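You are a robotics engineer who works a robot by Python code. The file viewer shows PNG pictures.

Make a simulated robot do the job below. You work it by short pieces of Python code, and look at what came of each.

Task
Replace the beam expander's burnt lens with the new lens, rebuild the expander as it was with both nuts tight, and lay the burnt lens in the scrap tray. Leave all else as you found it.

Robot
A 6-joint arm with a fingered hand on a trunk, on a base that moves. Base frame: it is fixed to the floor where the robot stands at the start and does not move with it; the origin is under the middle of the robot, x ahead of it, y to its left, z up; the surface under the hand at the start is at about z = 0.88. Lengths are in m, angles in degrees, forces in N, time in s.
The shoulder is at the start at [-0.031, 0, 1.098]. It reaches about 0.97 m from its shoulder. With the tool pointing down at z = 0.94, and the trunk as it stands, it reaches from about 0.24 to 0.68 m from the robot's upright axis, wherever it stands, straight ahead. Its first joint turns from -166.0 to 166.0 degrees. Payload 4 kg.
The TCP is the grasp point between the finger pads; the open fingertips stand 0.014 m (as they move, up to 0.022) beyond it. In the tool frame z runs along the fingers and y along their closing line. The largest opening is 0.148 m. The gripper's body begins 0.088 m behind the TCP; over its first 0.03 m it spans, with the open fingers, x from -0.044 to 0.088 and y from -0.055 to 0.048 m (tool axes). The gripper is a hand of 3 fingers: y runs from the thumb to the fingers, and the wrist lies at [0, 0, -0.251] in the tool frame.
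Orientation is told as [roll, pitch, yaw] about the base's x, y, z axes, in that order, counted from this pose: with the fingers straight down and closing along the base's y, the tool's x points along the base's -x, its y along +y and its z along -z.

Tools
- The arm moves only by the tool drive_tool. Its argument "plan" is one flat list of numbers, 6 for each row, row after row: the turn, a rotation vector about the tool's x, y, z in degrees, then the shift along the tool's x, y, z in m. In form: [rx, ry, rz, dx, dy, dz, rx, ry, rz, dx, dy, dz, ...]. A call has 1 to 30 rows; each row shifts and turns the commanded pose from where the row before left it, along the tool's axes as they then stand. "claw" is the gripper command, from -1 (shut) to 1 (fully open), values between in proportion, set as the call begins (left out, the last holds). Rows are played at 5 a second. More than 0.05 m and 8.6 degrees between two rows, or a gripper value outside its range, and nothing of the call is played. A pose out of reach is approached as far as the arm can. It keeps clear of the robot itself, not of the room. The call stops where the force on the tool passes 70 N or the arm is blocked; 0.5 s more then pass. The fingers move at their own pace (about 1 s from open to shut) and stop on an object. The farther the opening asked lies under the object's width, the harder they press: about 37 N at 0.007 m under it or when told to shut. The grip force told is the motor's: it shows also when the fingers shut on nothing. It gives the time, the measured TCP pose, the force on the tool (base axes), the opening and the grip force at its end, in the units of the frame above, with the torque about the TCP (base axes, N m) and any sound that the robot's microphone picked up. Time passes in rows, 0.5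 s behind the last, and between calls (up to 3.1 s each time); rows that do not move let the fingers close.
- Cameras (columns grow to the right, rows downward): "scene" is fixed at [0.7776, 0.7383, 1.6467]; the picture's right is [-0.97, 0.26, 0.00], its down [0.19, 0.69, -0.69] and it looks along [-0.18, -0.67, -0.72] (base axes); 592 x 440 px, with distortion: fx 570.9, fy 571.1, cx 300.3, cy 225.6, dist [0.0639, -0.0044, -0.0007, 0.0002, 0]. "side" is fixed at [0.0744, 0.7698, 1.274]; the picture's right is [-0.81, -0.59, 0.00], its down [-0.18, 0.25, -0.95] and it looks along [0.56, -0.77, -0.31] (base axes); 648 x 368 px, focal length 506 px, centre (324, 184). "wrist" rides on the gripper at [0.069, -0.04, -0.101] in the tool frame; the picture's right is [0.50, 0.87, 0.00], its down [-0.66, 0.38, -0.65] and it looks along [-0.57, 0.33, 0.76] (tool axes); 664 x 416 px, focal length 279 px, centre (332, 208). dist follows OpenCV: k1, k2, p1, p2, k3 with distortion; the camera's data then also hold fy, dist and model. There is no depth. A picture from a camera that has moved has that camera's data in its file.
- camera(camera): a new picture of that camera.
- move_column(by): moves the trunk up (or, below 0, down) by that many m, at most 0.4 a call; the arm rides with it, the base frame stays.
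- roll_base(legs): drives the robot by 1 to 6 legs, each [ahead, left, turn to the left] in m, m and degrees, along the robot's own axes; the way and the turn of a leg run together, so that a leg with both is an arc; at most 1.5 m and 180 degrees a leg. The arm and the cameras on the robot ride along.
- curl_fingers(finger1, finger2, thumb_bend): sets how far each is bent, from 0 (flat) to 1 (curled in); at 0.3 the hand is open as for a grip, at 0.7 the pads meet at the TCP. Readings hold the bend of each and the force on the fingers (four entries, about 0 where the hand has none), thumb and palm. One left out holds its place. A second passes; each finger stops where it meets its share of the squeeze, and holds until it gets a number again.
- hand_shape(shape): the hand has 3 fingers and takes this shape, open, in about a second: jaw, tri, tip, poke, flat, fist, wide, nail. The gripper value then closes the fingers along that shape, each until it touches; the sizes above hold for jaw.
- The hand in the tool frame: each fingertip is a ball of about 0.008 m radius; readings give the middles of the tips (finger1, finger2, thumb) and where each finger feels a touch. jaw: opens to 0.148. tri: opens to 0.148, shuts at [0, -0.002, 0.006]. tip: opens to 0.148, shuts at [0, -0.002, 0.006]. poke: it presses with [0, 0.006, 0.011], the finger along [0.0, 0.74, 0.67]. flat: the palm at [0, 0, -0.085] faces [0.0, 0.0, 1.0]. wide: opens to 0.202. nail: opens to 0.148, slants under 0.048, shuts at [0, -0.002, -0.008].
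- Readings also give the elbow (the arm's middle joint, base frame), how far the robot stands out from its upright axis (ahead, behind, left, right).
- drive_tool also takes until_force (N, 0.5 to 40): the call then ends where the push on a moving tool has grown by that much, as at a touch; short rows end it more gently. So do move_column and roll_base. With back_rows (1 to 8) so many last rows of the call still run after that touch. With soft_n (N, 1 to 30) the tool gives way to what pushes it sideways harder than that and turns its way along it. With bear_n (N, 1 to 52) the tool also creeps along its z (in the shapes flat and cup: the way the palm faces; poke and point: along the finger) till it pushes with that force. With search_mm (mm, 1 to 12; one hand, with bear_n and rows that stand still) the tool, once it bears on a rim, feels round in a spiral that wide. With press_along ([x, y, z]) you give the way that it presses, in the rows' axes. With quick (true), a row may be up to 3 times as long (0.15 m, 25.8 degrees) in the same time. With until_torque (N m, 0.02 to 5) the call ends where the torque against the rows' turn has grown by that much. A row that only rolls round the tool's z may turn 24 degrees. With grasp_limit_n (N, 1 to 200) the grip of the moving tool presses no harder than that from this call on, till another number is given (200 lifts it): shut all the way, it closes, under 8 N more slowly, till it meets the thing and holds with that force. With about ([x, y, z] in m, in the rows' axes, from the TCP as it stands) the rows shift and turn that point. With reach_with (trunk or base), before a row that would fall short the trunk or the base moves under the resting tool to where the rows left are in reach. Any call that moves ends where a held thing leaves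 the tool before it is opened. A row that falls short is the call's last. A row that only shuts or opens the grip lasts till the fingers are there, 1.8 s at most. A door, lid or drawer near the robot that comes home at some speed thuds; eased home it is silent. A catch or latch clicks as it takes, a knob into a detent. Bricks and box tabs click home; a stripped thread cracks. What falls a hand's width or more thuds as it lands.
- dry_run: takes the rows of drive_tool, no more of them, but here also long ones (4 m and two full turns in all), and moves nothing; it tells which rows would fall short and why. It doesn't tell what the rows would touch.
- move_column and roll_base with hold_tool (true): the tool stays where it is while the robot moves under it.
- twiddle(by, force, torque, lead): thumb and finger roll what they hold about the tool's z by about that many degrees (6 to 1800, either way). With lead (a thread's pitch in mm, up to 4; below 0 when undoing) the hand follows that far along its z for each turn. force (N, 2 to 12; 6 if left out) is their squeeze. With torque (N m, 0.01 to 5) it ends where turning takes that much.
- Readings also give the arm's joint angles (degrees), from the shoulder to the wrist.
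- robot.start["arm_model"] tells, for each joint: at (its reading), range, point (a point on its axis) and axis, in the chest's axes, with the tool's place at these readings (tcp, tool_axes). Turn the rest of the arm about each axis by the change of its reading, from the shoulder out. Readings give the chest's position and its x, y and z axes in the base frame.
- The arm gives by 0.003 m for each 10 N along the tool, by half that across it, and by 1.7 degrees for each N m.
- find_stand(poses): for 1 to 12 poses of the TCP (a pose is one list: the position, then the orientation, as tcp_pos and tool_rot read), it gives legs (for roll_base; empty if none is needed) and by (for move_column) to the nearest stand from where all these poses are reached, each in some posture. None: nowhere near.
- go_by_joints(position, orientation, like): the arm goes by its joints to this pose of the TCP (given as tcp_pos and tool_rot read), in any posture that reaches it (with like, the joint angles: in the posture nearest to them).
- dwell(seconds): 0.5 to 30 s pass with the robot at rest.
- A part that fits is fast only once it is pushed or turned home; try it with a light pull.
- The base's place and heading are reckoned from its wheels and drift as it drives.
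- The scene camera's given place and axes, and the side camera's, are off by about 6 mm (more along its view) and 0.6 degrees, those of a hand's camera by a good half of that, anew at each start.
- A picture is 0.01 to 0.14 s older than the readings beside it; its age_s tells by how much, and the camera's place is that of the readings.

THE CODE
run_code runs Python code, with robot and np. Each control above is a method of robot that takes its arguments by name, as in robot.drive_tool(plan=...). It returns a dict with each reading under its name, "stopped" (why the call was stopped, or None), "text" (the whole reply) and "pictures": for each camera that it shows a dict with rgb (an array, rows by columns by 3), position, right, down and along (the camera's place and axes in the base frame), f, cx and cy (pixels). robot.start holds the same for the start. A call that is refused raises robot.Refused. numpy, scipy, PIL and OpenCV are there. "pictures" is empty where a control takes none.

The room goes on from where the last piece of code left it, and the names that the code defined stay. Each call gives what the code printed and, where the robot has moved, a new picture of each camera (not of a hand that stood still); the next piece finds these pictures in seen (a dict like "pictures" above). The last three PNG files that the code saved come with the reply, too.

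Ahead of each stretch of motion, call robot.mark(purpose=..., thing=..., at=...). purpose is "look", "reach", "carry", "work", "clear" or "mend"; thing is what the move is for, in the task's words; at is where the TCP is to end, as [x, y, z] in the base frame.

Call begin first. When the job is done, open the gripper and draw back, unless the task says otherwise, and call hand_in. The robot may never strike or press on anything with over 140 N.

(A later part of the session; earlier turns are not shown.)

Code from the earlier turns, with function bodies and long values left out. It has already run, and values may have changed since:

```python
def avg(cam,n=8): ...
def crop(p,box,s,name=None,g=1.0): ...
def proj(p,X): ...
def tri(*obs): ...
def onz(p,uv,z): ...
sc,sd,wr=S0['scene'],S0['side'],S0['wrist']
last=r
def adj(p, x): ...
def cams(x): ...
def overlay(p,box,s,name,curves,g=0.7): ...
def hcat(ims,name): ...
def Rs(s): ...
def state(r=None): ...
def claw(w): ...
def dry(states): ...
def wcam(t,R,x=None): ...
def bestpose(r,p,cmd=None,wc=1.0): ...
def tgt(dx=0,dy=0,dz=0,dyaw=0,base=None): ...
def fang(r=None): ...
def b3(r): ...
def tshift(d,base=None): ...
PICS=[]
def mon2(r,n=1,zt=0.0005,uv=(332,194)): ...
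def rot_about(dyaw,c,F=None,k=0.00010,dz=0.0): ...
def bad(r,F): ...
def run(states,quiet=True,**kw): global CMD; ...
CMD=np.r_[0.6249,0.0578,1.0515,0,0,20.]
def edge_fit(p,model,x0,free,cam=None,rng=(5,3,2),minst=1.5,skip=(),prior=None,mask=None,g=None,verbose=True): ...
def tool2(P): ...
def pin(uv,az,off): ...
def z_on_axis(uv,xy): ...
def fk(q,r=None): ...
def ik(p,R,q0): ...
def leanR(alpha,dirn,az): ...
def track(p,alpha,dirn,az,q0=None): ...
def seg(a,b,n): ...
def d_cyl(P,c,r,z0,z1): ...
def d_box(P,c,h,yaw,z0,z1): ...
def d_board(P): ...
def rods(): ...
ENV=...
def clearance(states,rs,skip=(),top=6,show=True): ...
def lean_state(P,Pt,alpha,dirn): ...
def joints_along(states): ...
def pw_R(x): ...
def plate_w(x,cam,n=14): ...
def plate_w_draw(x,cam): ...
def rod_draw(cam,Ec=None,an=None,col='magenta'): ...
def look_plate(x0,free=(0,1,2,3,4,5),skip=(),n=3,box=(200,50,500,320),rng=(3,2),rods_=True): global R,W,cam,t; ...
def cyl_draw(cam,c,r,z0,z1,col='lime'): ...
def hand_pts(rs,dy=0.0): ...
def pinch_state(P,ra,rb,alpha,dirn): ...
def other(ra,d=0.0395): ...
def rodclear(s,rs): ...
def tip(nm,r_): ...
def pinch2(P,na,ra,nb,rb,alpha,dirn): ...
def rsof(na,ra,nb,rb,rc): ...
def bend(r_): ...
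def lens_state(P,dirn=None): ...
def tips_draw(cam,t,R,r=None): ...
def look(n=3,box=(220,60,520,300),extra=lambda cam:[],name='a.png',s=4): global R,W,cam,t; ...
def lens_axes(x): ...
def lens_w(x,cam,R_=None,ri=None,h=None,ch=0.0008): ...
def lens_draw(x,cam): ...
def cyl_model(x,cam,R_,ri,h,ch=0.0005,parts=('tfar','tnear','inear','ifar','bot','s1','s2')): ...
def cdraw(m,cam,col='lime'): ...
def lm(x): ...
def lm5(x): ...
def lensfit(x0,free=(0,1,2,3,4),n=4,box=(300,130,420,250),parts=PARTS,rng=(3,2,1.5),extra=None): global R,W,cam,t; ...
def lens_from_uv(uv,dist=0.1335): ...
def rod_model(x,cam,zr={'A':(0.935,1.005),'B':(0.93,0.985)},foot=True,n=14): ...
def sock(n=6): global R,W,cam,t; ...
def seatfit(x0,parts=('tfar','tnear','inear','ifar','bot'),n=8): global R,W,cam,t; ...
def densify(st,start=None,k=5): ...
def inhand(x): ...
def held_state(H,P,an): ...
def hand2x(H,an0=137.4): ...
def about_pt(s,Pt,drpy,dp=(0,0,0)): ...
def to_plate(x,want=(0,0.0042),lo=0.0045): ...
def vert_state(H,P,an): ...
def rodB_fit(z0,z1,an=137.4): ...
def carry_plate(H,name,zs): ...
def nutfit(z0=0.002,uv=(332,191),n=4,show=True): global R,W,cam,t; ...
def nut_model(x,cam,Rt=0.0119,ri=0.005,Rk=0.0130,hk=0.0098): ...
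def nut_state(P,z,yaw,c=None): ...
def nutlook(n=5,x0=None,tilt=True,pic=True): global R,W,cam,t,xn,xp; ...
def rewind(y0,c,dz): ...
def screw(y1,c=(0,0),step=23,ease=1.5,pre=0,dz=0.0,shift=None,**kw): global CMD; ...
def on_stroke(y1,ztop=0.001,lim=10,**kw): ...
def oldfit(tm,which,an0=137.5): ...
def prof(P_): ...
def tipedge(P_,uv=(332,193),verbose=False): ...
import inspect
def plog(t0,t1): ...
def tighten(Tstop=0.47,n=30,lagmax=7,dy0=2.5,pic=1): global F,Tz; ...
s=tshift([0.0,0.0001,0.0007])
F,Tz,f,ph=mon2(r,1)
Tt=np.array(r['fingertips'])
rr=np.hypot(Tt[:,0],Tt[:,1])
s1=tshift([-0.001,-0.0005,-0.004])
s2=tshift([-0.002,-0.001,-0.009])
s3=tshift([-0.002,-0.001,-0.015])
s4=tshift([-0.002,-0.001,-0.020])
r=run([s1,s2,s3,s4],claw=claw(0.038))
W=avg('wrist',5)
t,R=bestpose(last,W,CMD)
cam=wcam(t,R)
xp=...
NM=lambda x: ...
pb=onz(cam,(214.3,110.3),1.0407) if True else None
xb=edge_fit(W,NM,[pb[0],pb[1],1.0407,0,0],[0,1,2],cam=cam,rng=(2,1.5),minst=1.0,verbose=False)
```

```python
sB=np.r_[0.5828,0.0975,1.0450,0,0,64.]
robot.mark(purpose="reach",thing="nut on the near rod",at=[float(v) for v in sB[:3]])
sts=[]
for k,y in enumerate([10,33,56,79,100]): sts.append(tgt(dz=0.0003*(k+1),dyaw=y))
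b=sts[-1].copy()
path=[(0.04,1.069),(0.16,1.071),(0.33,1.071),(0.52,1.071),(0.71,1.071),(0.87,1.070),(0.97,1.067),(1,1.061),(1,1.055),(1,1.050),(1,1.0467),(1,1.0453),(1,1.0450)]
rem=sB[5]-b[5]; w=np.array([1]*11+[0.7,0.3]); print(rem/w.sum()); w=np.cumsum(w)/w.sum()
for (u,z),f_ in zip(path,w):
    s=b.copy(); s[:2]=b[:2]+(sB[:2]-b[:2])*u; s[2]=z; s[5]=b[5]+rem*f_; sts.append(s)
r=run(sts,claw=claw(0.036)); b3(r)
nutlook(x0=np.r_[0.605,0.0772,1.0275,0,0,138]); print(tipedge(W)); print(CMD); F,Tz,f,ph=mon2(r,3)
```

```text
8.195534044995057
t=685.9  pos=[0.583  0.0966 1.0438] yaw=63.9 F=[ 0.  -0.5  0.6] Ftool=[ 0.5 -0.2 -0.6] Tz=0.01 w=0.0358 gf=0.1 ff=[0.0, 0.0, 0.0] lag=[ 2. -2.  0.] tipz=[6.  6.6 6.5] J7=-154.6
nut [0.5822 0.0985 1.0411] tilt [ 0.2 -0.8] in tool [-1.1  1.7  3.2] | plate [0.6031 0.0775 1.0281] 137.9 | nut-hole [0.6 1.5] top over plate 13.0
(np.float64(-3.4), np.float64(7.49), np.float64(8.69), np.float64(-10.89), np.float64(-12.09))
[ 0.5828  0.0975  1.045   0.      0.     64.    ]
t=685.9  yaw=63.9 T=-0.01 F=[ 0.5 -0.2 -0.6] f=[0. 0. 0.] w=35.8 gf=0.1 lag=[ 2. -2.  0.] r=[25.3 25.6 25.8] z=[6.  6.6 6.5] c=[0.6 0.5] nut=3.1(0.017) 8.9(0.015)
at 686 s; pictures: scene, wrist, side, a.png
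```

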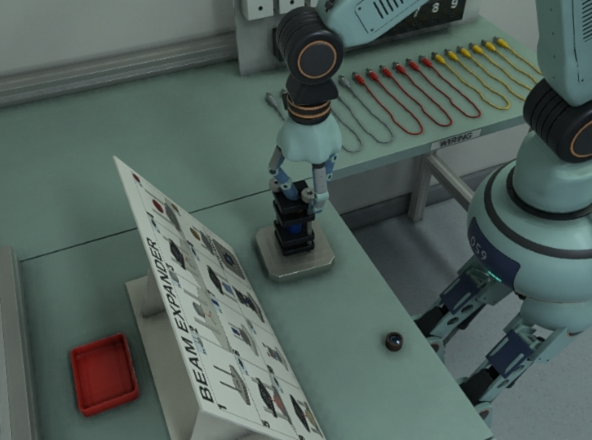

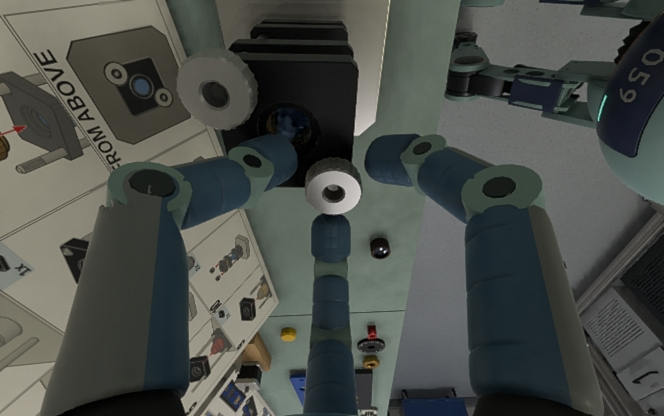

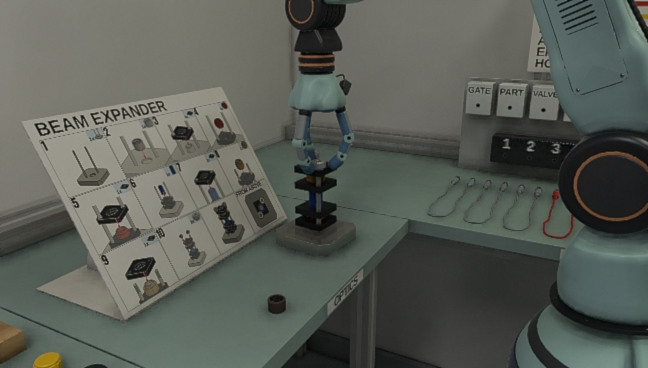

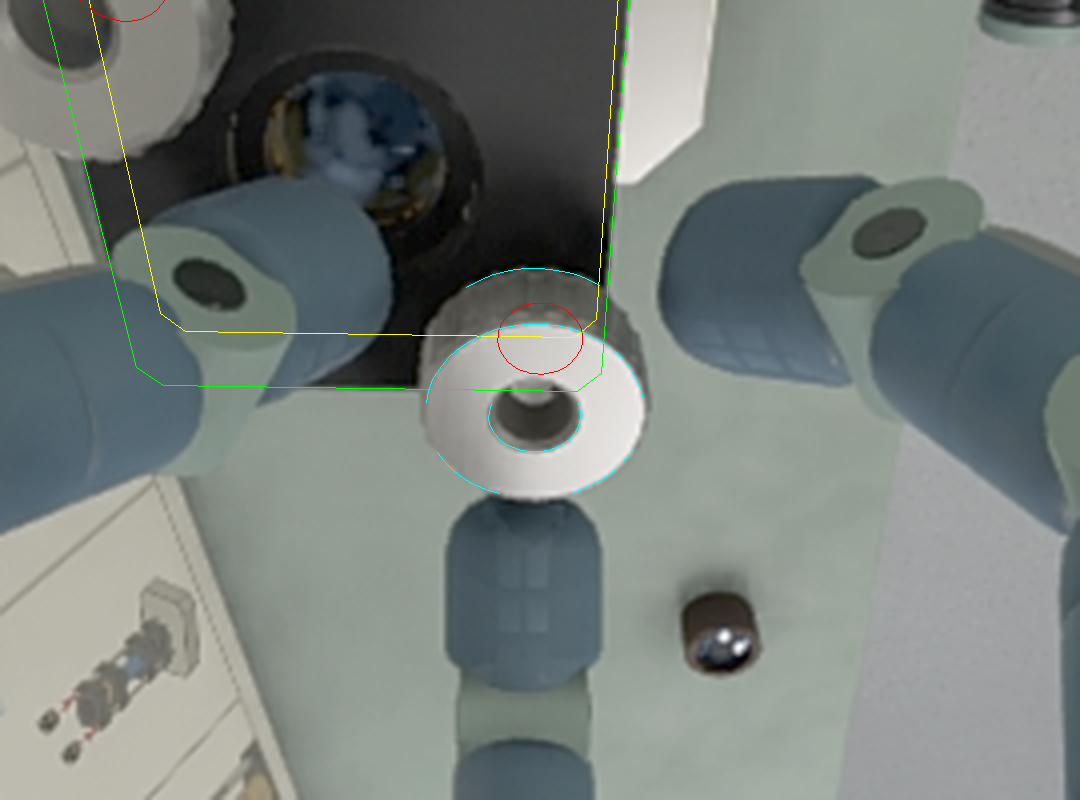

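```python
def tighten(Tstop=0.46,n=45,pic=1):
    """clockwise in small steps until the torque stands at Tstop; then take the load off and open"""
    global F,Tz
    hist=[]; why='n'
    for i in range(n):
        lag=-fang(last)[:2].mean(); T=np.mean([h[1] for h in hist[-2:]]) if hist else 0
        if T<0.24: dy=4.0 if lag<4 else (2.5 if lag<7 else (1.2 if lag<9 else 0))
        elif T<0.36: dy=2.0 if lag<6 else (1.0 if lag<8 else 0)
        else: dy=1.0 if lag<5 else 0
        a=np.clip(0.45+0.18*(-F[0]-0.5),0,1)
        s=rot_about(-dy,(-0.0006,-0.0133*a*(1 if lag>2 or i<3 else 0.3)),np.array([F[0]+0.5,F[1],0]),k=0.00007)
        r=run([s]); F,Tz,f,ph=mon2(r,pic); hist.append((CMD.copy(),-Tz))
        if bad(r,F): why='abort'; break
        if -Tz>Tstop+0.04 or (len(hist)>1 and (hist[-1][1]+hist[-2][1])/2>Tstop): why='T'; break
    print('--',why)
    if why!='abort':
        for i in range(16):
            lag=fang(last)[:2].mean()
            dy=np.clip((5-lag)*0.45,0,4.5)
            r=run([rot_about(dy,(-0.0006,-0.005),np.array([F[0],F[1],0]),k=0.00007)]); F,Tz,f,ph=mon2(r,pic)
            if bad(r,F) or -Tz<0.2: break
    r=run([tgt(dz=0.0008)],claw=claw(0.038)); mon2(r,3)
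    return why,hist
robot.mark(purpose="work",thing="nut on the near rod",at=[0.583,0.0975,1.0425])
s=tshift([0.0,0.0007,0.0009])
r=run([s,s,s,s],claw=claw(0.015),grasp_limit_n=7); F,Tz,f,ph=mon2(r,1)
Tt=np.array(r['fingertips']); rr=np.hypot(Tt[:,0],Tt[:,1])
if rr.mean()>0.0168 and np.hypot(*F[:2])<3.5 and min(f)>2:
    d=np.where(np.abs(F[:2])>1.2,F[:2],0)*0.0001
    s=tshift([d[0],d[1],0.0005])
    r=run([s,s],claw=claw(0.0115),grasp_limit_n=200); F,Tz,f,ph=mon2(r,1)
    Tt=np.array(r['fingertips']); rr=np.hypot(Tt[:,0],Tt[:,1])
    if rr.mean()>0.016 and np.hypot(*F[:2])<4.5 and not bad(r,F):
        i1=len(PICS); why,hB=tighten(); print(why)
nutlook(x0=np.r_[0.605,0.0772,1.0275,0,0,138]); print(tipedge(W)); print(CMD)
```

```text
t=687.1  yaw=63.8 T=0.04 F=[ 0.4 -0.3 -0.4] f=[5. 4. 5.] w=21.8 gf=5.2 lag=[-1.  0.  0.] r=[18.1 19.8 17.5] z=[5.8 6.9 6.2] c=[-0.5  0.7] nut=12.9(0.014) 9.1(0.007)
t=688.2  yaw=63.7 T=0.08 F=[ 2.4 -4.2 -0.1] f=[33. 30. 35.] w=20.3 gf=36.5 lag=[ 2.  1. -0.] r=[17.9 18.2 15.9] z=[4.9 4.8 4.4] c=[-1.1  1.4] nut=12.4(0.021) 9.3(0.012)
nut [0.5818 0.0981 1.041 ] tilt [ 0.4 -0.6] in tool [-1.3  2.1  1.5] | plate [0.603  0.0768 1.0302] 138.0 | nut-hole [0.3 1.9] top over plate 10.8
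(np.float64(-4.19), np.float64(7.51), np.float64(8.44), np.float64(-11.7), np.float64(-12.63))
[ 0.5822  0.0978  1.0436  0.      0.     64.    ]
at 688 s; pictures: scene, wrist, side, a.png
```

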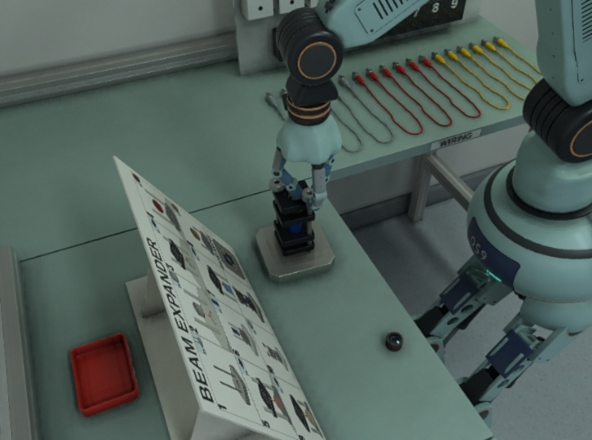

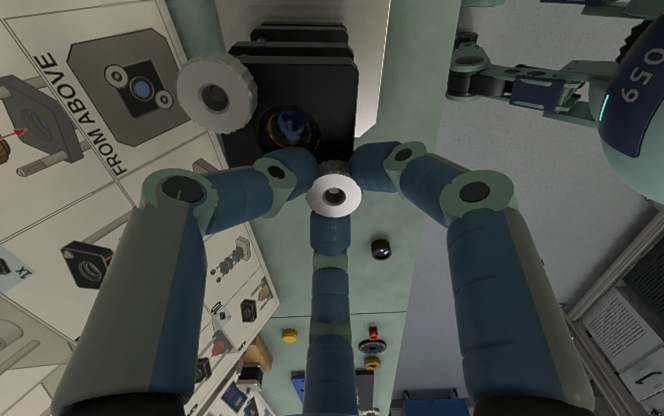

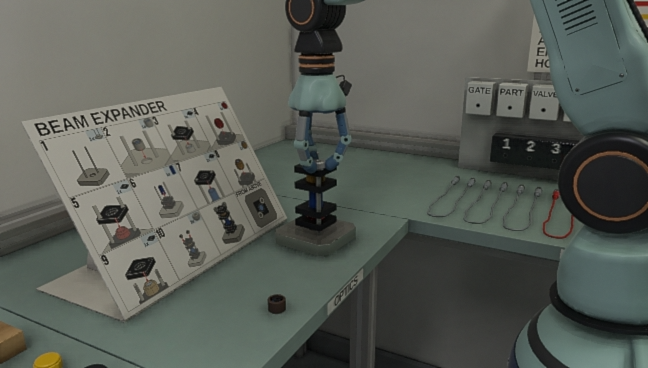

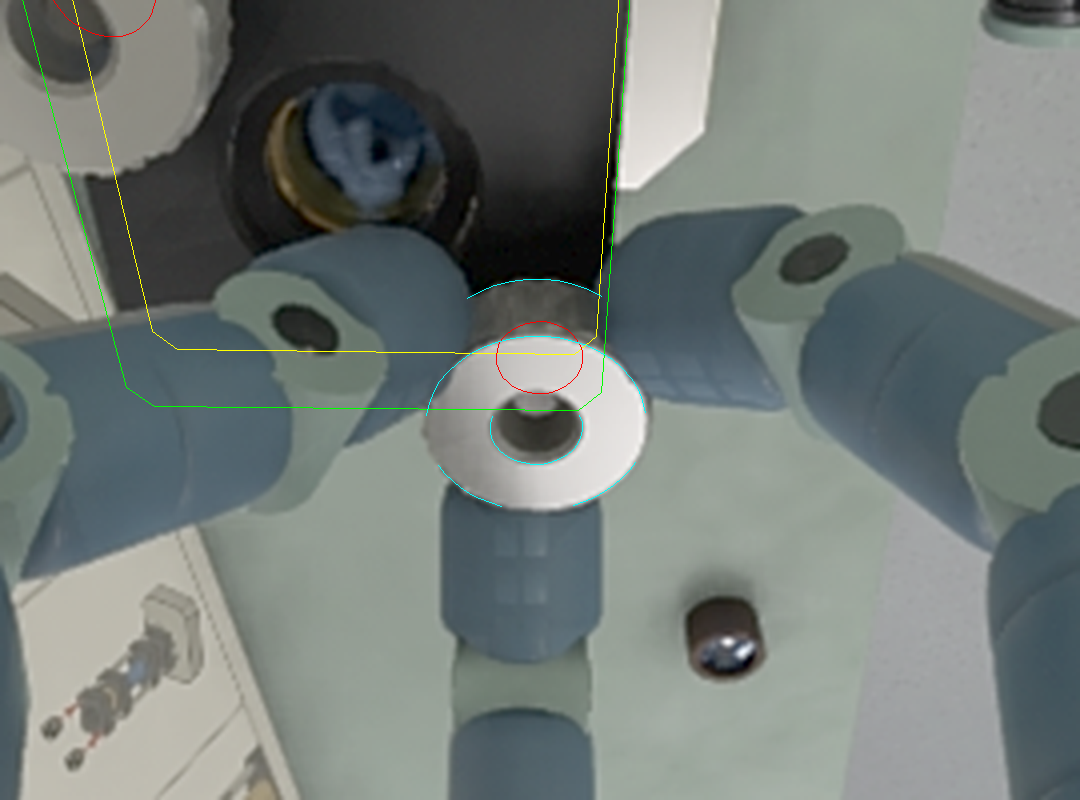

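```python
s=tshift([0.0002,-0.0005,0.0])
r=run([s]); F,Tz,f,ph=mon2(r,1)
if np.hypot(*F[:2])<4.5 and not bad(r,F):
    i1=len(PICS); why,hB=tighten(); print(why)
nutlook(x0=np.r_[0.605,0.0772,1.0275,0,0,138]); print(tipedge(W)); print(CMD)
```

```text
t=688.7  yaw=63.7 T=0.05 F=[ 0.5 -2.6  0.3] f=[33. 32. 35.] w=21.1 gf=36.8 lag=[ 2.  1. -0.] r=[17.9 18.2 14.8] z=[4.9 4.8 5. ] c=[-1.4  1.5] nut=11.4(0.024) 9.6(0.011)
t=689.4  yaw=59.8 T=0.01 F=[ 0.1 -1.6  0.4] f=[35. 31. 35.] w=21.1 gf=37.3 lag=[-1. -4. -0.] r=[17.5 17.6 14.8] z=[5.  5.4 5. ] c=[-0.7  1.6] nut=3.2(0.010) 10.5(0.008)
t=690.1  yaw=55.9 T=-0.05 F=[ 1.5 -3.6  0.5] f=[32. 26. 31.] w=21.1 gf=37.0 lag=[-7. -9. -0.] r=[18.5 17.6 14.8] z=[4.8 5.5 5. ] c=[0.4 1.8] nut=2.2(0.009) 11.2(0.001)
t=690.6  yaw=54.8 T=-0.07 F=[-0.4 -2.8  0.2] f=[37. 32. 35.] w=21.1 gf=37.0 lag=[-7. -9. -0.] r=[18.5 17.6 14.8] z=[4.8 5.5 5. ] c=[0.4 2. ] nut=1.8(0.008) 3.2(0.001)
t=691.1  yaw=53.5 T=-0.10 F=[-1.5 -3.9  0.7] f=[38. 32. 35.] w=21.1 gf=36.7 lag=[-7. -9. -0.] r=[18.5 17.6 14.8] z=[4.8 5.5 5. ] c=[0.5 1.9] nut=0.4(0.011) 1.5(0.004)
t=691.8  yaw=52.6 T=-0.14 F=[-0.5 -2.4 -0.2] f=[38. 32. 36.] w=21.1 gf=37.0 lag=[-7. -9. -0.] r=[18.5 17.6 14.8] z=[4.8 5.5 5. ] c=[0.3 2.1] nut=4.8(0.017) 0.6(0.004)
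t=692.5  yaw=51.2 T=-0.18 F=[ 1.4 -0.8  0.9] f=[37. 35. 34.] w=21.3 gf=36.8 lag=[-5. -3. -0.] r=[18.2 18.2 14.8] z=[5.3 5.3 5. ] c=[-0.2  2.2] nut=0.6(0.054) 10.3(0.002)
t=693.2  yaw=47.5 T=-0.13 F=[ 1.4 -0.2 -0.6] f=[38. 36. 33.] w=21.1 gf=36.7 lag=[-1. -3. -0.] r=[18.  18.2 14.8] z=[4.2 5.3 5. ] c=[-0.2  2.3] nut=11.7(0.057) 13.4(0.004)
t=694.0  yaw=43.5 T=-0.15 F=[ 3.2 -1.8 -0.2] f=[38. 35. 34.] w=21.1 gf=37.9 lag=[-5. -3. -0.] r=[17.8 17.5 14.8] z=[5.4 5.  5. ] c=[-0.1  2.2] nut=8.2(0.084) 7.9(0.002)
t=694.7  yaw=39.5 T=-0.16 F=[ 2.1 -1.3  0.5] f=[38. 35. 34.] w=21.1 gf=36.7 lag=[-5. -3. -0.] r=[17.8 17.5 14.8] z=[5.4 5.  5. ] c=[-0.   2.2] nut=4.3(0.082) 5.2(0.012)
t=695.4  yaw=35.6 T=-0.17 F=[ 2.2 -2.   0.4] f=[38. 35. 34.] w=21.0 gf=37.1 lag=[-5. -5. -0.] r=[17.8 18.3 14.8] z=[5.4 5.3 5. ] c=[0.  2.3] nut=1.4(0.053) 2.7(0.021)
t=696.1  yaw=32.8 T=-0.19 F=[ 1.8  0.2 -0.5] f=[37. 36. 33.] w=21.0 gf=37.0 lag=[-2. -0. -0.] r=[19.1 17.  14.8] z=[4.7 4.9 5. ] c=[-0.1  2.5] nut=13.5(0.082) 0.0(0.017)
t=696.8  yaw=28.8 T=-0.16 F=[ 1.6 -3.   1.2] f=[37. 34. 34.] w=21.0 gf=37.3 lag=[-2. -0. -0.] r=[19.1 17.  14.8] z=[4.7 4.9 5. ] c=[0.3 2.3] nut=10.4(0.074) 12.2(0.025)
t=697.5  yaw=24.8 T=-0.18 F=[ 2.6 -3.4 -0.5] f=[37. 35. 34.] w=21.0 gf=37.0 lag=[-2. -0. -0.] r=[19.1 17.  14.8] z=[4.7 4.9 5. ] c=[0.2 2.2] nut=6.2(0.068) 8.2(0.026)
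t=698.2  yaw=20.7 T=-0.22 F=[ 1.5 -2.8  0.4] f=[37. 34. 34.] w=21.0 gf=37.0 lag=[-2. -0. -0.] r=[19.1 17.  14.8] z=[4.7 4.9 5. ] c=[0.2 2.2] nut=1.9(0.062) 4.3(0.022)
t=698.9  yaw=17.0 T=-0.29 F=[ 1.9 -2.9  1.3] f=[40. 34. 34.] w=21.0 gf=37.1 lag=[-2. -5. -0.] r=[18.7 18.4 14.8] z=[5.4 5.2 5. ] c=[0.3 2.3] nut=0.8(0.053) 3.1(0.027)
t=699.6  yaw=14.8 T=-0.26 F=[ 2.9 -0.3  0.1] f=[37. 35. 31.] w=21.0 gf=37.0 lag=[-1. -1. -2.] r=[16.7 17.  12.5] z=[3.8 3.6 3.9] c=[-1.2  2.8] nut=0.1(0.076) 1.1(0.043)
t=701.0  yaw=12.9 T=-0.04 F=[0.4 0.9 0.6] f=[30. 27. 27.] w=20.9 gf=29.2 lag=[-7. -5. -2.] r=[15.7 16.7 12.5] z=[5.  4.2 3.9] c=[-0.8  3. ] nut=0.9(0.066) 1.6(0.012)
t=701.7  yaw=10.5 T=-0.11 F=[-1.1 -1.9  0.3] f=[34. 32. 32.] w=20.9 gf=37.0 lag=[-7. -5. -2.] r=[15.7 16.7 12.5] z=[5.  4.2 3.9] c=[-0.9  3.1] nut=0.1(0.058) 10.2(0.021)
t=702.3  yaw=7.7 T=-0.18 F=[-0.5 -0.5 -1. ] f=[36. 31. 33.] w=20.8 gf=37.2 lag=[-14. -14.  -2.] r=[17.1 16.  13.4] z=[4.6 4.4 3.3] c=[-0.2  3.2] nut=1.1(0.059) 0.2(0.041)
t=702.7  yaw=7.8 T=-0.16 F=[ 0.1 -0.3  0.1] f=[37. 31. 33.] w=20.8 gf=36.6 lag=[-14. -14.  -2.] r=[17.1 16.  13.4] z=[4.6 4.4 3.3] c=[-0.2  3.2] nut=1.0(0.057) 0.3(0.039)
t=703.2  yaw=7.9 T=-0.24 F=[-0.1 -0.7  0.2] f=[38. 32. 33.] w=20.8 gf=36.6 lag=[-8. -9. -2.] r=[16.6 15.9 13.4] z=[6.  4.4 3.3] c=[-0.4  3.2] nut=0.5(0.055) 14.7(0.037)
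t=703.7  yaw=6.9 T=-0.27 F=[ 0.8 -0.6 -0.6] f=[36. 34. 32.] w=20.8 gf=37.4 lag=[ -8. -12.  -1.] r=[16.4 16.7 13.6] z=[3.9 3.9 4.1] c=[-0.8  3.4] nut=14.9(0.050) 11.1(0.030)
t=704.1  yaw=6.9 T=-0.22 F=[ 1.   0.  -0.6] f=[36. 34. 31.] w=20.8 gf=37.5 lag=[ -8. -11.  -1.] r=[16.4 15.4 13.6] z=[3.9 4.1 4.1] c=[-0.9  3.4] nut=0.4(0.056) 13.0(0.024)
t=704.9  yaw=6.9 T=-0.26 F=[ 2.4  0.4 -1.2] f=[35. 37. 30.] w=20.8 gf=36.8 lag=[ -8. -10.  -1.] r=[16.4 15.8 13.6] z=[3.9 3.9 4.1] c=[-1.1  3.3] nut=14.8(0.044) 13.7(0.014)
t=705.6  yaw=6.9 T=-0.32 F=[4.1 1.3 0.3] f=[35. 38. 29.] w=20.9 gf=37.3 lag=[ -7. -10.   1.] r=[15.5 15.8 13. ] z=[3.7 3.9 2.7] c=[-1.3  3.3] nut=14.3(0.041) 1.2(0.029)
t=706.3  yaw=7.0 T=-0.35 F=[3.9 0.5 0.7] f=[35. 38. 29.] w=20.8 gf=37.2 lag=[ -7. -10.  -1.] r=[15.5 15.8 13.1] z=[3.7 3.9 4.1] c=[-1.7  3.4] nut=14.2(0.034) 13.0(0.032)
t=707.0  yaw=7.1 T=-0.36 F=[ 3.8 -1.9 -0.6] f=[35. 38. 30.] w=20.9 gf=36.7 lag=[-7. -5. -1.] r=[15.5 17.9 13.1] z=[3.7 3.4 4.1] c=[-2.  3.] nut=14.5(0.033) 13.7(0.025)
t=707.7  yaw=5.1 T=-0.46 F=[ 4.8 -1.4 -0.2] f=[36. 39. 30.] w=20.9 gf=37.2 lag=[-7. -5. -1.] r=[15.5 17.9 13.1] z=[3.7 3.4 4.1] c=[-2.1  2.9] nut=14.3(0.019) 14.3(0.028)
t=708.4  yaw=5.1 T=-0.45 F=[ 5.  -2.3  1. ] f=[35. 39. 30.] w=20.8 gf=37.0 lag=[-7. -5. -1.] r=[15.5 17.9 13.1] z=[3.7 3.4 4.1] c=[-2.1  2.9] nut=14.3(0.018) 0.2(0.028)
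t=709.1  yaw=5.1 T=-0.42 F=[ 3.1 -0.4  0.5] f=[34. 39. 29.] w=20.8 gf=36.6 lag=[-5. -5. -1.] r=[14.2 17.9 13.1] z=[5.  3.4 4.1] c=[-1.7  1.9] nut=9.5(0.030) 14.3(0.024)
t=709.8  yaw=4.4 T=-0.45 F=[ 3.1  1.4 -0.5] f=[34. 40. 29.] w=20.8 gf=36.8 lag=[-5. -5. -1.] r=[14.2 17.9 13.1] z=[5.  3.4 4.1] c=[-1.7  2.4] nut=11.5(0.033) 14.6(0.020)
t=710.5  yaw=3.2 T=-0.46 F=[ 1.9 -0.6  0. ] f=[33. 41. 29.] w=20.7 gf=36.8 lag=[-5. -5. -1.] r=[14.2 17.9 13.1] z=[5.  3.4 4.1] c=[1.5 0.5] nut=1.6(0.074) 3.2(0.000)
t=711.1  yaw=2.1 T=-0.52 F=[4.2 1.2 0.3] f=[35. 40. 29.] w=20.6 gf=36.8 lag=[-5. -9. -1.] r=[14.2 17.9 13.1] z=[5.  3.8 4.1] c=[1.8 0.3] nut=0.9(0.085) 2.1(0.000)
-- T
t=711.7  yaw=6.5 T=-0.42 F=[ 1.8  0.  -0.1] f=[32. 40. 29.] w=20.6 gf=36.8 lag=[-2. -2. -1.] r=[13.3 18.8 13.1] z=[3.6 5.  4.1] c=[1.3 0.4] nut=3.1(0.081) 6.5(0.000)
t=712.3  yaw=9.6 T=-0.45 F=[ 2.3 -0.2 -0.3] f=[30. 40. 30.] w=20.7 gf=37.4 lag=[ 4.  3. -1.] r=[13.1 18.7 13.1] z=[3.9 4.9 4.1] c=[1.3 0.3] nut=4.9(0.045) 9.6(0.000)
t=712.7  yaw=10.3 T=-0.43 F=[2.7 0.2 0.5] f=[30. 40. 30.] w=20.7 gf=37.1 lag=[ 4.  4. -1.] r=[13.1 17.8 13.1] z=[3.9 5.  4.1] c=[1.4 0.2] nut=5.6(0.048) 10.3(0.000)
t=713.1  yaw=10.6 T=-0.37 F=[2.1 0.8 0.7] f=[29. 40. 29.] w=20.7 gf=36.9 lag=[ 5.  1. -1.] r=[13.9 19.2 13.1] z=[3.6 4.9 4.1] c=[1.1 0.5] nut=5.7(0.063) 10.6(0.000)
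t=713.6  yaw=11.6 T=-0.37 F=[ 1.2 -0.2  0.3] f=[28. 40. 29.] w=20.7 gf=37.4 lag=[ 5.  5. -1.] r=[13.9 18.4 13.1] z=[3.6 4.5 4.1] c=[1.  0.5] nut=5.7(0.046) 11.6(0.000)
t=714.1  yaw=11.7 T=-0.30 F=[ 0.7 -0.7  1.3] f=[28. 40. 29.] w=20.7 gf=37.3 lag=[ 5.  5. -1.] r=[13.9 18.4 13.1] z=[3.6 4.5 4.1] c=[1.  0.5] nut=6.0(0.043) 11.7(0.000)
t=714.5  yaw=11.6 T=-0.35 F=[-0.  -0.3 -0.1] f=[28. 40. 29.] w=20.7 gf=36.7 lag=[ 5.  5. -1.] r=[13.9 18.4 13.1] z=[3.6 4.5 4.1] c=[1.4 0.3] nut=6.0(0.024) 11.6(0.000)
t=714.8  yaw=11.6 T=-0.29 F=[ 0.5  0.4 -0.1] f=[28. 40. 28.] w=20.7 gf=36.8 lag=[ 5.  1. -1.] r=[13.9 20.1 13.1] z=[3.6 5.  4.1] c=[1.4 0.3] nut=5.7(0.028) 11.6(0.000)
t=715.5  yaw=12.5 T=-0.23 F=[ 0.  -0.6  0.3] f=[28. 40. 29.] w=20.7 gf=37.1 lag=[ 5.  1. -1.] r=[13.9 20.1 13.1] z=[3.6 5.  4.1] c=[1.1 0.5] nut=6.3(0.048) 12.5(0.000)
t=716.2  yaw=13.3 T=-0.19 F=[-1.4 -1.2 -0.2] f=[26. 40. 28.] w=20.5 gf=37.3 lag=[ 5.  5. -1.] r=[13.9 19.1 13.1] z=[3.6 5.1 4.1] c=[1.4 0.3] nut=7.1(0.034) 13.3(0.000)
t=717.2  yaw=13.0 T=0.01 F=[ 0.4 -1.   0. ] f=[0. 0. 0.] w=39.6 gf=0.0 lag=[2. 1. 1.] r=[26.  28.4 26.1] z=[5.7 4.8 5.1] c=[-1.8  1.5] nut=0.2(0.052) 2.9(0.030)
T
nut [0.5828 0.0979 1.041 ] tilt [-0.5  0.1] in tool [-4.   2.6  3.1] | plate [0.6035 0.0777 1.0267] 138.4 | nut-hole [1.1 1. ] top over plate 14.3
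(np.float64(-2.93), np.float64(6.4), np.float64(9.18), np.float64(-9.33), np.float64(-12.11))
[ 0.5786  0.0953  1.0444  0.      0.     13.3367]
at 717 s; pictures: scene, wrist, side, a.png
```

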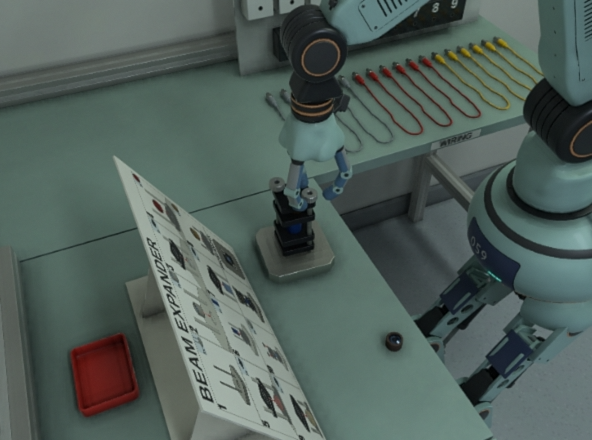

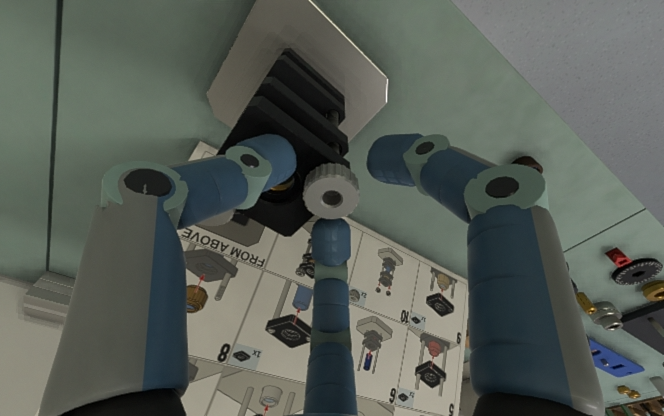

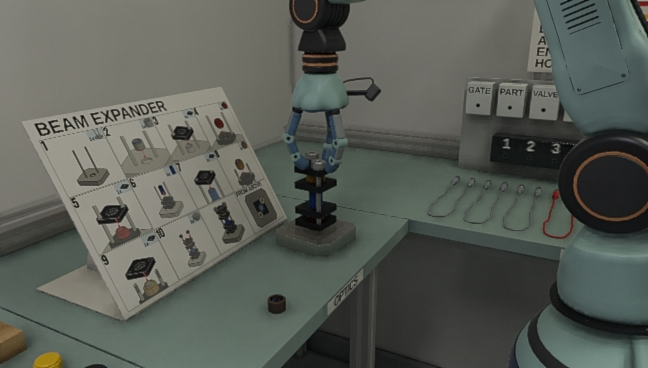

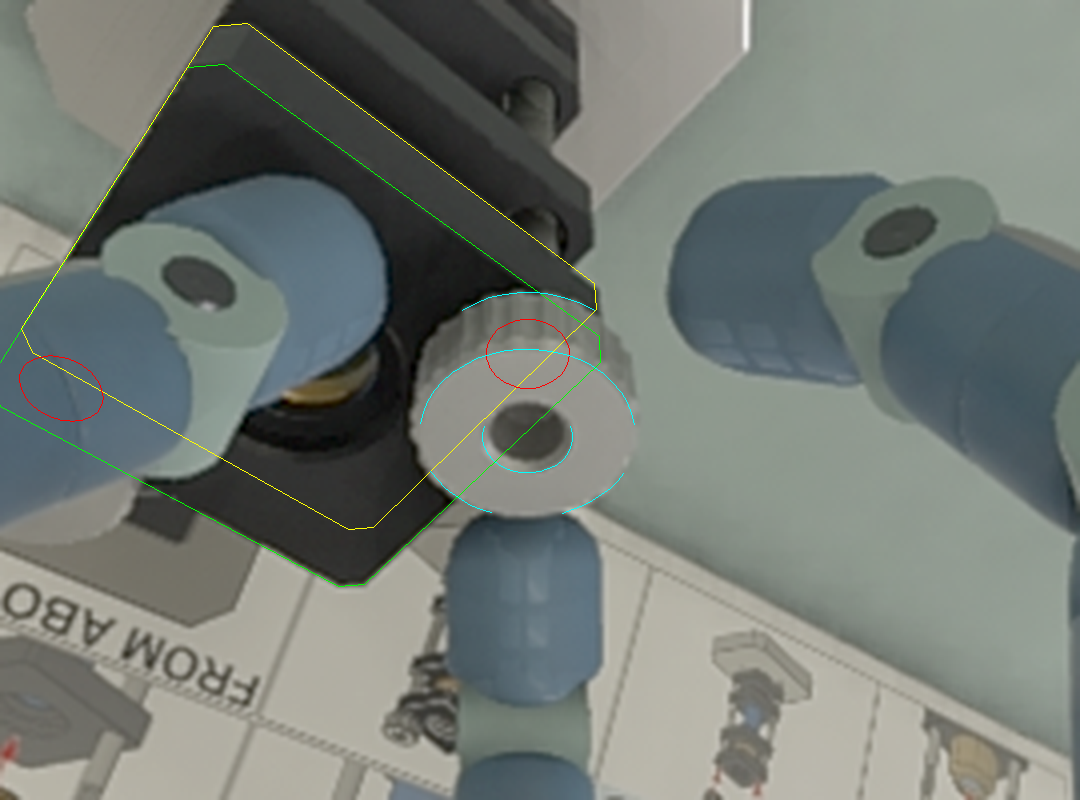

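```python
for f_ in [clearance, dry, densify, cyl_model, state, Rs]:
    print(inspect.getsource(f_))
print(type(ENV), {k:np.shape(v) for k,v in ENV.items()} if isinstance(ENV,dict) else np.shape(ENV))
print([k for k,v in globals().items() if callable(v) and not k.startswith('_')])
print(robot.start['arm_model'])
print({k:v for k,v in last.items() if k not in ('pictures','text')})
```

```text
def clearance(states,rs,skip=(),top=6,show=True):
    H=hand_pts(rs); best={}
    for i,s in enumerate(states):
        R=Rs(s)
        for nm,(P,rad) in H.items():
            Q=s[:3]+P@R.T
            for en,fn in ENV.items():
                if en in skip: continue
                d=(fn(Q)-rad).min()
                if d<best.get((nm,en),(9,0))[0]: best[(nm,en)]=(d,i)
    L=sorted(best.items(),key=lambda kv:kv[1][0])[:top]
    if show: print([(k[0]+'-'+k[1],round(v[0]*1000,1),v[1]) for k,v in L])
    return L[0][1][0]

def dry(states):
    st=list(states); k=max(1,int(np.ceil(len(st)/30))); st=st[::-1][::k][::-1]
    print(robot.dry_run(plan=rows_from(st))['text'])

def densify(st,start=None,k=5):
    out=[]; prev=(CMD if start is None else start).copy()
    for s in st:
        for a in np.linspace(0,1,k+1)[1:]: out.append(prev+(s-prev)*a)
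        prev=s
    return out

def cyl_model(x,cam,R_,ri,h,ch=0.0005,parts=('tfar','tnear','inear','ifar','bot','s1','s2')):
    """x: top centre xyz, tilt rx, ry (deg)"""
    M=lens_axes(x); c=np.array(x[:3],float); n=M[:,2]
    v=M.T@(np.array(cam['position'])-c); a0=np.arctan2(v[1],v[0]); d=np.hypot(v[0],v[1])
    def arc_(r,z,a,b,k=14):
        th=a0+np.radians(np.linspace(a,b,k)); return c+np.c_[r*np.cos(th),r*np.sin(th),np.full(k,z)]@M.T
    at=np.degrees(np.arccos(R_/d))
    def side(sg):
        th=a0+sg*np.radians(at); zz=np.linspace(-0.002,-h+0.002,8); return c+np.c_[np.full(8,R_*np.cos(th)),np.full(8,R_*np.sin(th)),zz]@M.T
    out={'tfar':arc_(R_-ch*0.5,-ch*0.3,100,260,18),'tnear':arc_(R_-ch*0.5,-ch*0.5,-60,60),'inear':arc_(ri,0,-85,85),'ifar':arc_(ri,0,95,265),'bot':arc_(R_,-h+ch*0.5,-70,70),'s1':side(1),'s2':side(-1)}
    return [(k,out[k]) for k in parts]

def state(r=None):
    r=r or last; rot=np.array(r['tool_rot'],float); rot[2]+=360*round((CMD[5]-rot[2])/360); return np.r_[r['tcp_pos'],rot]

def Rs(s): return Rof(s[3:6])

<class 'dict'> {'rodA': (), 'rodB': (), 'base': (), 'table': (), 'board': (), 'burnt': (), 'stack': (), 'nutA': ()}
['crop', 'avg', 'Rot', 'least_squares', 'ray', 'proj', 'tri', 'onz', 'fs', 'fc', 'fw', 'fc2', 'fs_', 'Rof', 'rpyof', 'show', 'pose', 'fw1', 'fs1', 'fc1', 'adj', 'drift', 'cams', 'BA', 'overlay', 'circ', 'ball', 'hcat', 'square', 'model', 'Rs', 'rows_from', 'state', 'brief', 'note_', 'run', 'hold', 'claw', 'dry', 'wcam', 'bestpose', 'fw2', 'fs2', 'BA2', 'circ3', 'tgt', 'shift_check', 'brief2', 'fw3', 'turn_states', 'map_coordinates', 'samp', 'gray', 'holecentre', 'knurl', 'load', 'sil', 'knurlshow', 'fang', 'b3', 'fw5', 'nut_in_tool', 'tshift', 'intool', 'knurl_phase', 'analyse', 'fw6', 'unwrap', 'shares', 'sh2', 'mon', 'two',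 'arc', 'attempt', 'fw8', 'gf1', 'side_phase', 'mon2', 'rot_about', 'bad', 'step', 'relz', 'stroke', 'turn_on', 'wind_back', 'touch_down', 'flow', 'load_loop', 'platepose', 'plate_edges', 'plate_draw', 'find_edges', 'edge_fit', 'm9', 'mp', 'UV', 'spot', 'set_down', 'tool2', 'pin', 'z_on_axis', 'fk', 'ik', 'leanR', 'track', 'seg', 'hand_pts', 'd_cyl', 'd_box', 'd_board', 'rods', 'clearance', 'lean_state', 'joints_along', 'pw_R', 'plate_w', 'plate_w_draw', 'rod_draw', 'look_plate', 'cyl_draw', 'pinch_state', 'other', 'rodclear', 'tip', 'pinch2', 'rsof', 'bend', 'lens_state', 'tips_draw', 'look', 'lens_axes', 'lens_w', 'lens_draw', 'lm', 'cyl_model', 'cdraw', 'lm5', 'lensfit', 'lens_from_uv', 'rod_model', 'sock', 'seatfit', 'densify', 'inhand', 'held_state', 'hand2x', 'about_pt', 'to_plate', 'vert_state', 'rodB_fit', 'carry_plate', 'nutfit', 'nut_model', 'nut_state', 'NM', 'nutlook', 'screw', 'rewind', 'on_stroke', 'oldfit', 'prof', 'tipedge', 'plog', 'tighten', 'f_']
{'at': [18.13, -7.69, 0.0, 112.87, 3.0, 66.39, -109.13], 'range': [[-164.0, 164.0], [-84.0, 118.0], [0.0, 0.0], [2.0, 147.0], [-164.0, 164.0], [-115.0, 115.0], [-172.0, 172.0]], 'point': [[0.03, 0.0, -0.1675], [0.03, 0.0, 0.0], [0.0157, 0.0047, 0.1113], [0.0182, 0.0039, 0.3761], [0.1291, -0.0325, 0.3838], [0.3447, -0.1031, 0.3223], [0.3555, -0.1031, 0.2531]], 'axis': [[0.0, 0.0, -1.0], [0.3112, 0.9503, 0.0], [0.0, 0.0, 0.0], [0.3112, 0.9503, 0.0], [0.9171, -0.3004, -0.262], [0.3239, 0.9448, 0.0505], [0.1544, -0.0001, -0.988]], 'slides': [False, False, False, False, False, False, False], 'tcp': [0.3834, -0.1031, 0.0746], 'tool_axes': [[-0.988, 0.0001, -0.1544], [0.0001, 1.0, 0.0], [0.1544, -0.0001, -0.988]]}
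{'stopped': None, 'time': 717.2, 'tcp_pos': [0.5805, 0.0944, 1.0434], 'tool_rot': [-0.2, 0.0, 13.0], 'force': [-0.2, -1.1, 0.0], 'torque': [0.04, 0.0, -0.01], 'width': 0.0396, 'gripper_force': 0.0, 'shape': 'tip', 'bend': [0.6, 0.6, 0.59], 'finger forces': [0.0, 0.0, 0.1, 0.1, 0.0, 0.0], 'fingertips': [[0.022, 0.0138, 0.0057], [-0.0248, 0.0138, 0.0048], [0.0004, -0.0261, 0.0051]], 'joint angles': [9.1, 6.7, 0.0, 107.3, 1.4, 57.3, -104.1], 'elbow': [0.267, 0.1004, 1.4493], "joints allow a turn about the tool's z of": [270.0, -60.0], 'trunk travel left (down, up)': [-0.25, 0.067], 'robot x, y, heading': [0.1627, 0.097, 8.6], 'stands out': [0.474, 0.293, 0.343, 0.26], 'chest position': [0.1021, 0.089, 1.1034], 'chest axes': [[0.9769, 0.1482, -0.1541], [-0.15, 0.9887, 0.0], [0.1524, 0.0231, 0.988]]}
at 717 s; pictures: none, as the robot has not moved
```

```python
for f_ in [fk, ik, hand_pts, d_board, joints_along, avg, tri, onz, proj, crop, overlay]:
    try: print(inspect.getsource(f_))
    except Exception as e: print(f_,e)
S=avg('scene',6); D=avg('side',6)
print(type(S), S.keys() if isinstance(S,dict) else '')
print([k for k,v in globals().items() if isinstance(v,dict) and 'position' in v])
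```

```text
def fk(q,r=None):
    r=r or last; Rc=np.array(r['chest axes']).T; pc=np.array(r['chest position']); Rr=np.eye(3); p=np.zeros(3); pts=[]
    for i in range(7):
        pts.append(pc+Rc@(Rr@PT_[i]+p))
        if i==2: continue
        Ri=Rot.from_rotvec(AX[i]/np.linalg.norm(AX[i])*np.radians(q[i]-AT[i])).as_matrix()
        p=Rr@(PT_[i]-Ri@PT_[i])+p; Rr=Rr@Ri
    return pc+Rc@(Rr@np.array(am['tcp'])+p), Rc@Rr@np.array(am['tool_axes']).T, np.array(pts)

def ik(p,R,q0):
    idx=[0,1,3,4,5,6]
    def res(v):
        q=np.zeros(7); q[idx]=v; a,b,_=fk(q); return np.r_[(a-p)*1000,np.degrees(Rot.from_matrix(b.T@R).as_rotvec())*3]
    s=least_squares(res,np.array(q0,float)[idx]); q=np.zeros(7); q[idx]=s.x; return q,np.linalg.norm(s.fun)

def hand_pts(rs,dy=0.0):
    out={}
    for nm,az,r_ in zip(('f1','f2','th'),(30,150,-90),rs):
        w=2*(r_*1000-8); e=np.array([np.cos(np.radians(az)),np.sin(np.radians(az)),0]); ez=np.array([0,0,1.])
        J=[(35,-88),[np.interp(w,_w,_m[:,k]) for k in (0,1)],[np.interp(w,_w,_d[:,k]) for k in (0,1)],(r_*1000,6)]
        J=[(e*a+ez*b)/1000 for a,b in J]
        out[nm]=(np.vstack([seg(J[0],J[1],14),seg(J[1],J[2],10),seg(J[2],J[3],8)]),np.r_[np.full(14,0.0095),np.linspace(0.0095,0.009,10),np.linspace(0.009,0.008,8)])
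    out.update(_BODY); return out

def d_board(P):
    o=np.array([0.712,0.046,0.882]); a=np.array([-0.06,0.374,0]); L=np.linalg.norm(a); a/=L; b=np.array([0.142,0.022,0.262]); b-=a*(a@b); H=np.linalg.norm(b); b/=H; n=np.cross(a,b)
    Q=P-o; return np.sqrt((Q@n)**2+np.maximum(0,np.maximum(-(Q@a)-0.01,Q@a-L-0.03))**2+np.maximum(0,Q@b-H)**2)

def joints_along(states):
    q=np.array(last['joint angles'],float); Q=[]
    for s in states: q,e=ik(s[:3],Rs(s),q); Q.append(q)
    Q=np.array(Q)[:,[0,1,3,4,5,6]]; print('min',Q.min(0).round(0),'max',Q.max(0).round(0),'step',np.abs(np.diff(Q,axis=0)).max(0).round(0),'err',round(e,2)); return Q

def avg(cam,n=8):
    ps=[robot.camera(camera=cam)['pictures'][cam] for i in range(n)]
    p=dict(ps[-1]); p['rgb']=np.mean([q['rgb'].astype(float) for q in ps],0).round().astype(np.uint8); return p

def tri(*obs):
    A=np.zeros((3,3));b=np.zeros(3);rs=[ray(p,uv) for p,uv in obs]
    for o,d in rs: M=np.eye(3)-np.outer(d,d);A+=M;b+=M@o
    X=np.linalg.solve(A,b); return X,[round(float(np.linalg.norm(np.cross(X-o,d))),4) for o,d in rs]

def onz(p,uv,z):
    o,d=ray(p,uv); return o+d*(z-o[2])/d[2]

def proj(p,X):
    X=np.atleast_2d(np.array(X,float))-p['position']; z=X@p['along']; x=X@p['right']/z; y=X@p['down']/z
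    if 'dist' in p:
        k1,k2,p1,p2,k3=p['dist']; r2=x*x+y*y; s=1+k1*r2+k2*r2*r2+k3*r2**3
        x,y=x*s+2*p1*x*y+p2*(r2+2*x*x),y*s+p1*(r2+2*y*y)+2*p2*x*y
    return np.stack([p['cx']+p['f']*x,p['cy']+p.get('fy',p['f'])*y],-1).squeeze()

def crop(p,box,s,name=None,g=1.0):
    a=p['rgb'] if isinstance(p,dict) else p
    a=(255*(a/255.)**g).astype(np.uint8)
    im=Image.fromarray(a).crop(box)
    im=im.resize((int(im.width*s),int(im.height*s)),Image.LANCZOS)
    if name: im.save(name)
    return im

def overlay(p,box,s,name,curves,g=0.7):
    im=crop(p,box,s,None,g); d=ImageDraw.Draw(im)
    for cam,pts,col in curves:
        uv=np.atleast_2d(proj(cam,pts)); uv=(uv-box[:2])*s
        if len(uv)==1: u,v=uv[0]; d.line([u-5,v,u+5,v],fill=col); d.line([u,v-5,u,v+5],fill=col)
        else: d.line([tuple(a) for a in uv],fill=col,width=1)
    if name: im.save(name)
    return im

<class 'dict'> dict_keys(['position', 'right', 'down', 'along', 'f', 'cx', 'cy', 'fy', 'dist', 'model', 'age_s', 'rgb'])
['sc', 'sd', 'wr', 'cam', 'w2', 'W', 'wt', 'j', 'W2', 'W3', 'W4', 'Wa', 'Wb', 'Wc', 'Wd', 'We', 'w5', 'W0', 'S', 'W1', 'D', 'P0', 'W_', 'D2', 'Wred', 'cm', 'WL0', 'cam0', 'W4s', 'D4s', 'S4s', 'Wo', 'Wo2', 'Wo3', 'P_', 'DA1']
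at 717 s; pictures: none, as the robot has not moved
```

```python
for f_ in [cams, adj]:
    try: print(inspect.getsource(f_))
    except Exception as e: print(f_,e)
print(S['position'],D['position'], sc['position'], sd['position'])
crop(S,(50,140,230,440),4,'a.png',0.8)
hcat([crop(S,(370,320,420,365),10,None,0.7),crop(D,(255,283,300,328),10,None,0.7)]).save('b.png') if True else None
crop(D,(0,70,380,368),3,'c.png',0.8)
```

```text
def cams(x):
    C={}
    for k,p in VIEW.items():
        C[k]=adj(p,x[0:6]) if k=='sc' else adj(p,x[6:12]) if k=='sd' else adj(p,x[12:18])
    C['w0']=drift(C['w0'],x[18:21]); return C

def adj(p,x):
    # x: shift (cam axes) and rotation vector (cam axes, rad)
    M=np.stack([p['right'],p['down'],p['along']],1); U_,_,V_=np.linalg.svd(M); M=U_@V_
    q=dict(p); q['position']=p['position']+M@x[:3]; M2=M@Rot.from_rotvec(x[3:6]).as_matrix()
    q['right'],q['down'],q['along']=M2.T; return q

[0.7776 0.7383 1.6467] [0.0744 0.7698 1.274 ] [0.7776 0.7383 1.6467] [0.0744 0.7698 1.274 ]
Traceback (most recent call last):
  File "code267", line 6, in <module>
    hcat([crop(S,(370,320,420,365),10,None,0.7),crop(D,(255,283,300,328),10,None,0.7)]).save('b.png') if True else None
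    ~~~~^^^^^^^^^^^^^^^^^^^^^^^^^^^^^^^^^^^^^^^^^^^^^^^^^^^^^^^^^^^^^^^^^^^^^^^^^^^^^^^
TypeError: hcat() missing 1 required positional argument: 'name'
at 717 s; pictures: a.png
```

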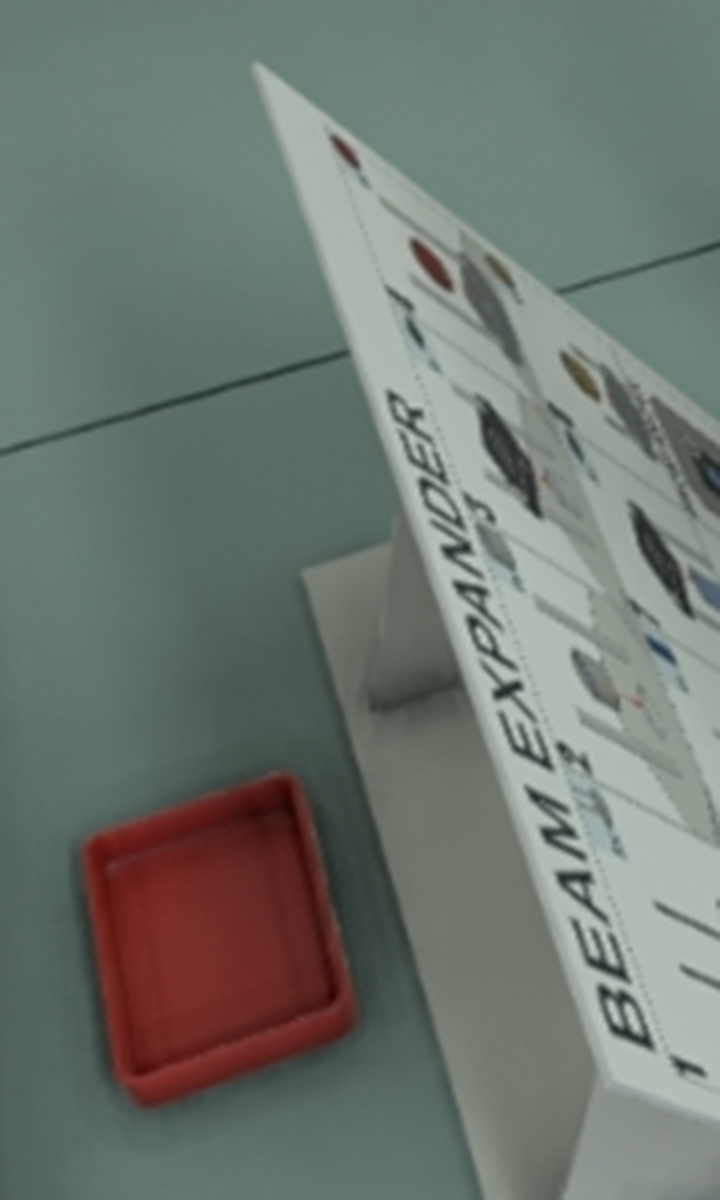

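```python
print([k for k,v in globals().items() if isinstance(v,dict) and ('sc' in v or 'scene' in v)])
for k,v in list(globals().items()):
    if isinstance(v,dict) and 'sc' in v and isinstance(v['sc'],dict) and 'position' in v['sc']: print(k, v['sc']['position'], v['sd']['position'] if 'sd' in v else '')
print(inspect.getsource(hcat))
hcat([crop(S,(370,320,420,365),10,None,0.7),crop(D,(255,283,300,328),10,None,0.7)],'b.png')
crop(D,(0,70,380,368),3,'c.png',0.8)
```

```text
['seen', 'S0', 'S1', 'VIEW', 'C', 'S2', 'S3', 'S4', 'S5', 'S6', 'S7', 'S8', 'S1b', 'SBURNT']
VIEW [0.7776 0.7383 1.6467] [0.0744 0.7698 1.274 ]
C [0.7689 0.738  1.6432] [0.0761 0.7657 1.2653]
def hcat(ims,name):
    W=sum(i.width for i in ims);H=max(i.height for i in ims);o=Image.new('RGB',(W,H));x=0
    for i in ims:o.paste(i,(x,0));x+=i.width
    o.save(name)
at 717 s; pictures: b.png, c.png
```

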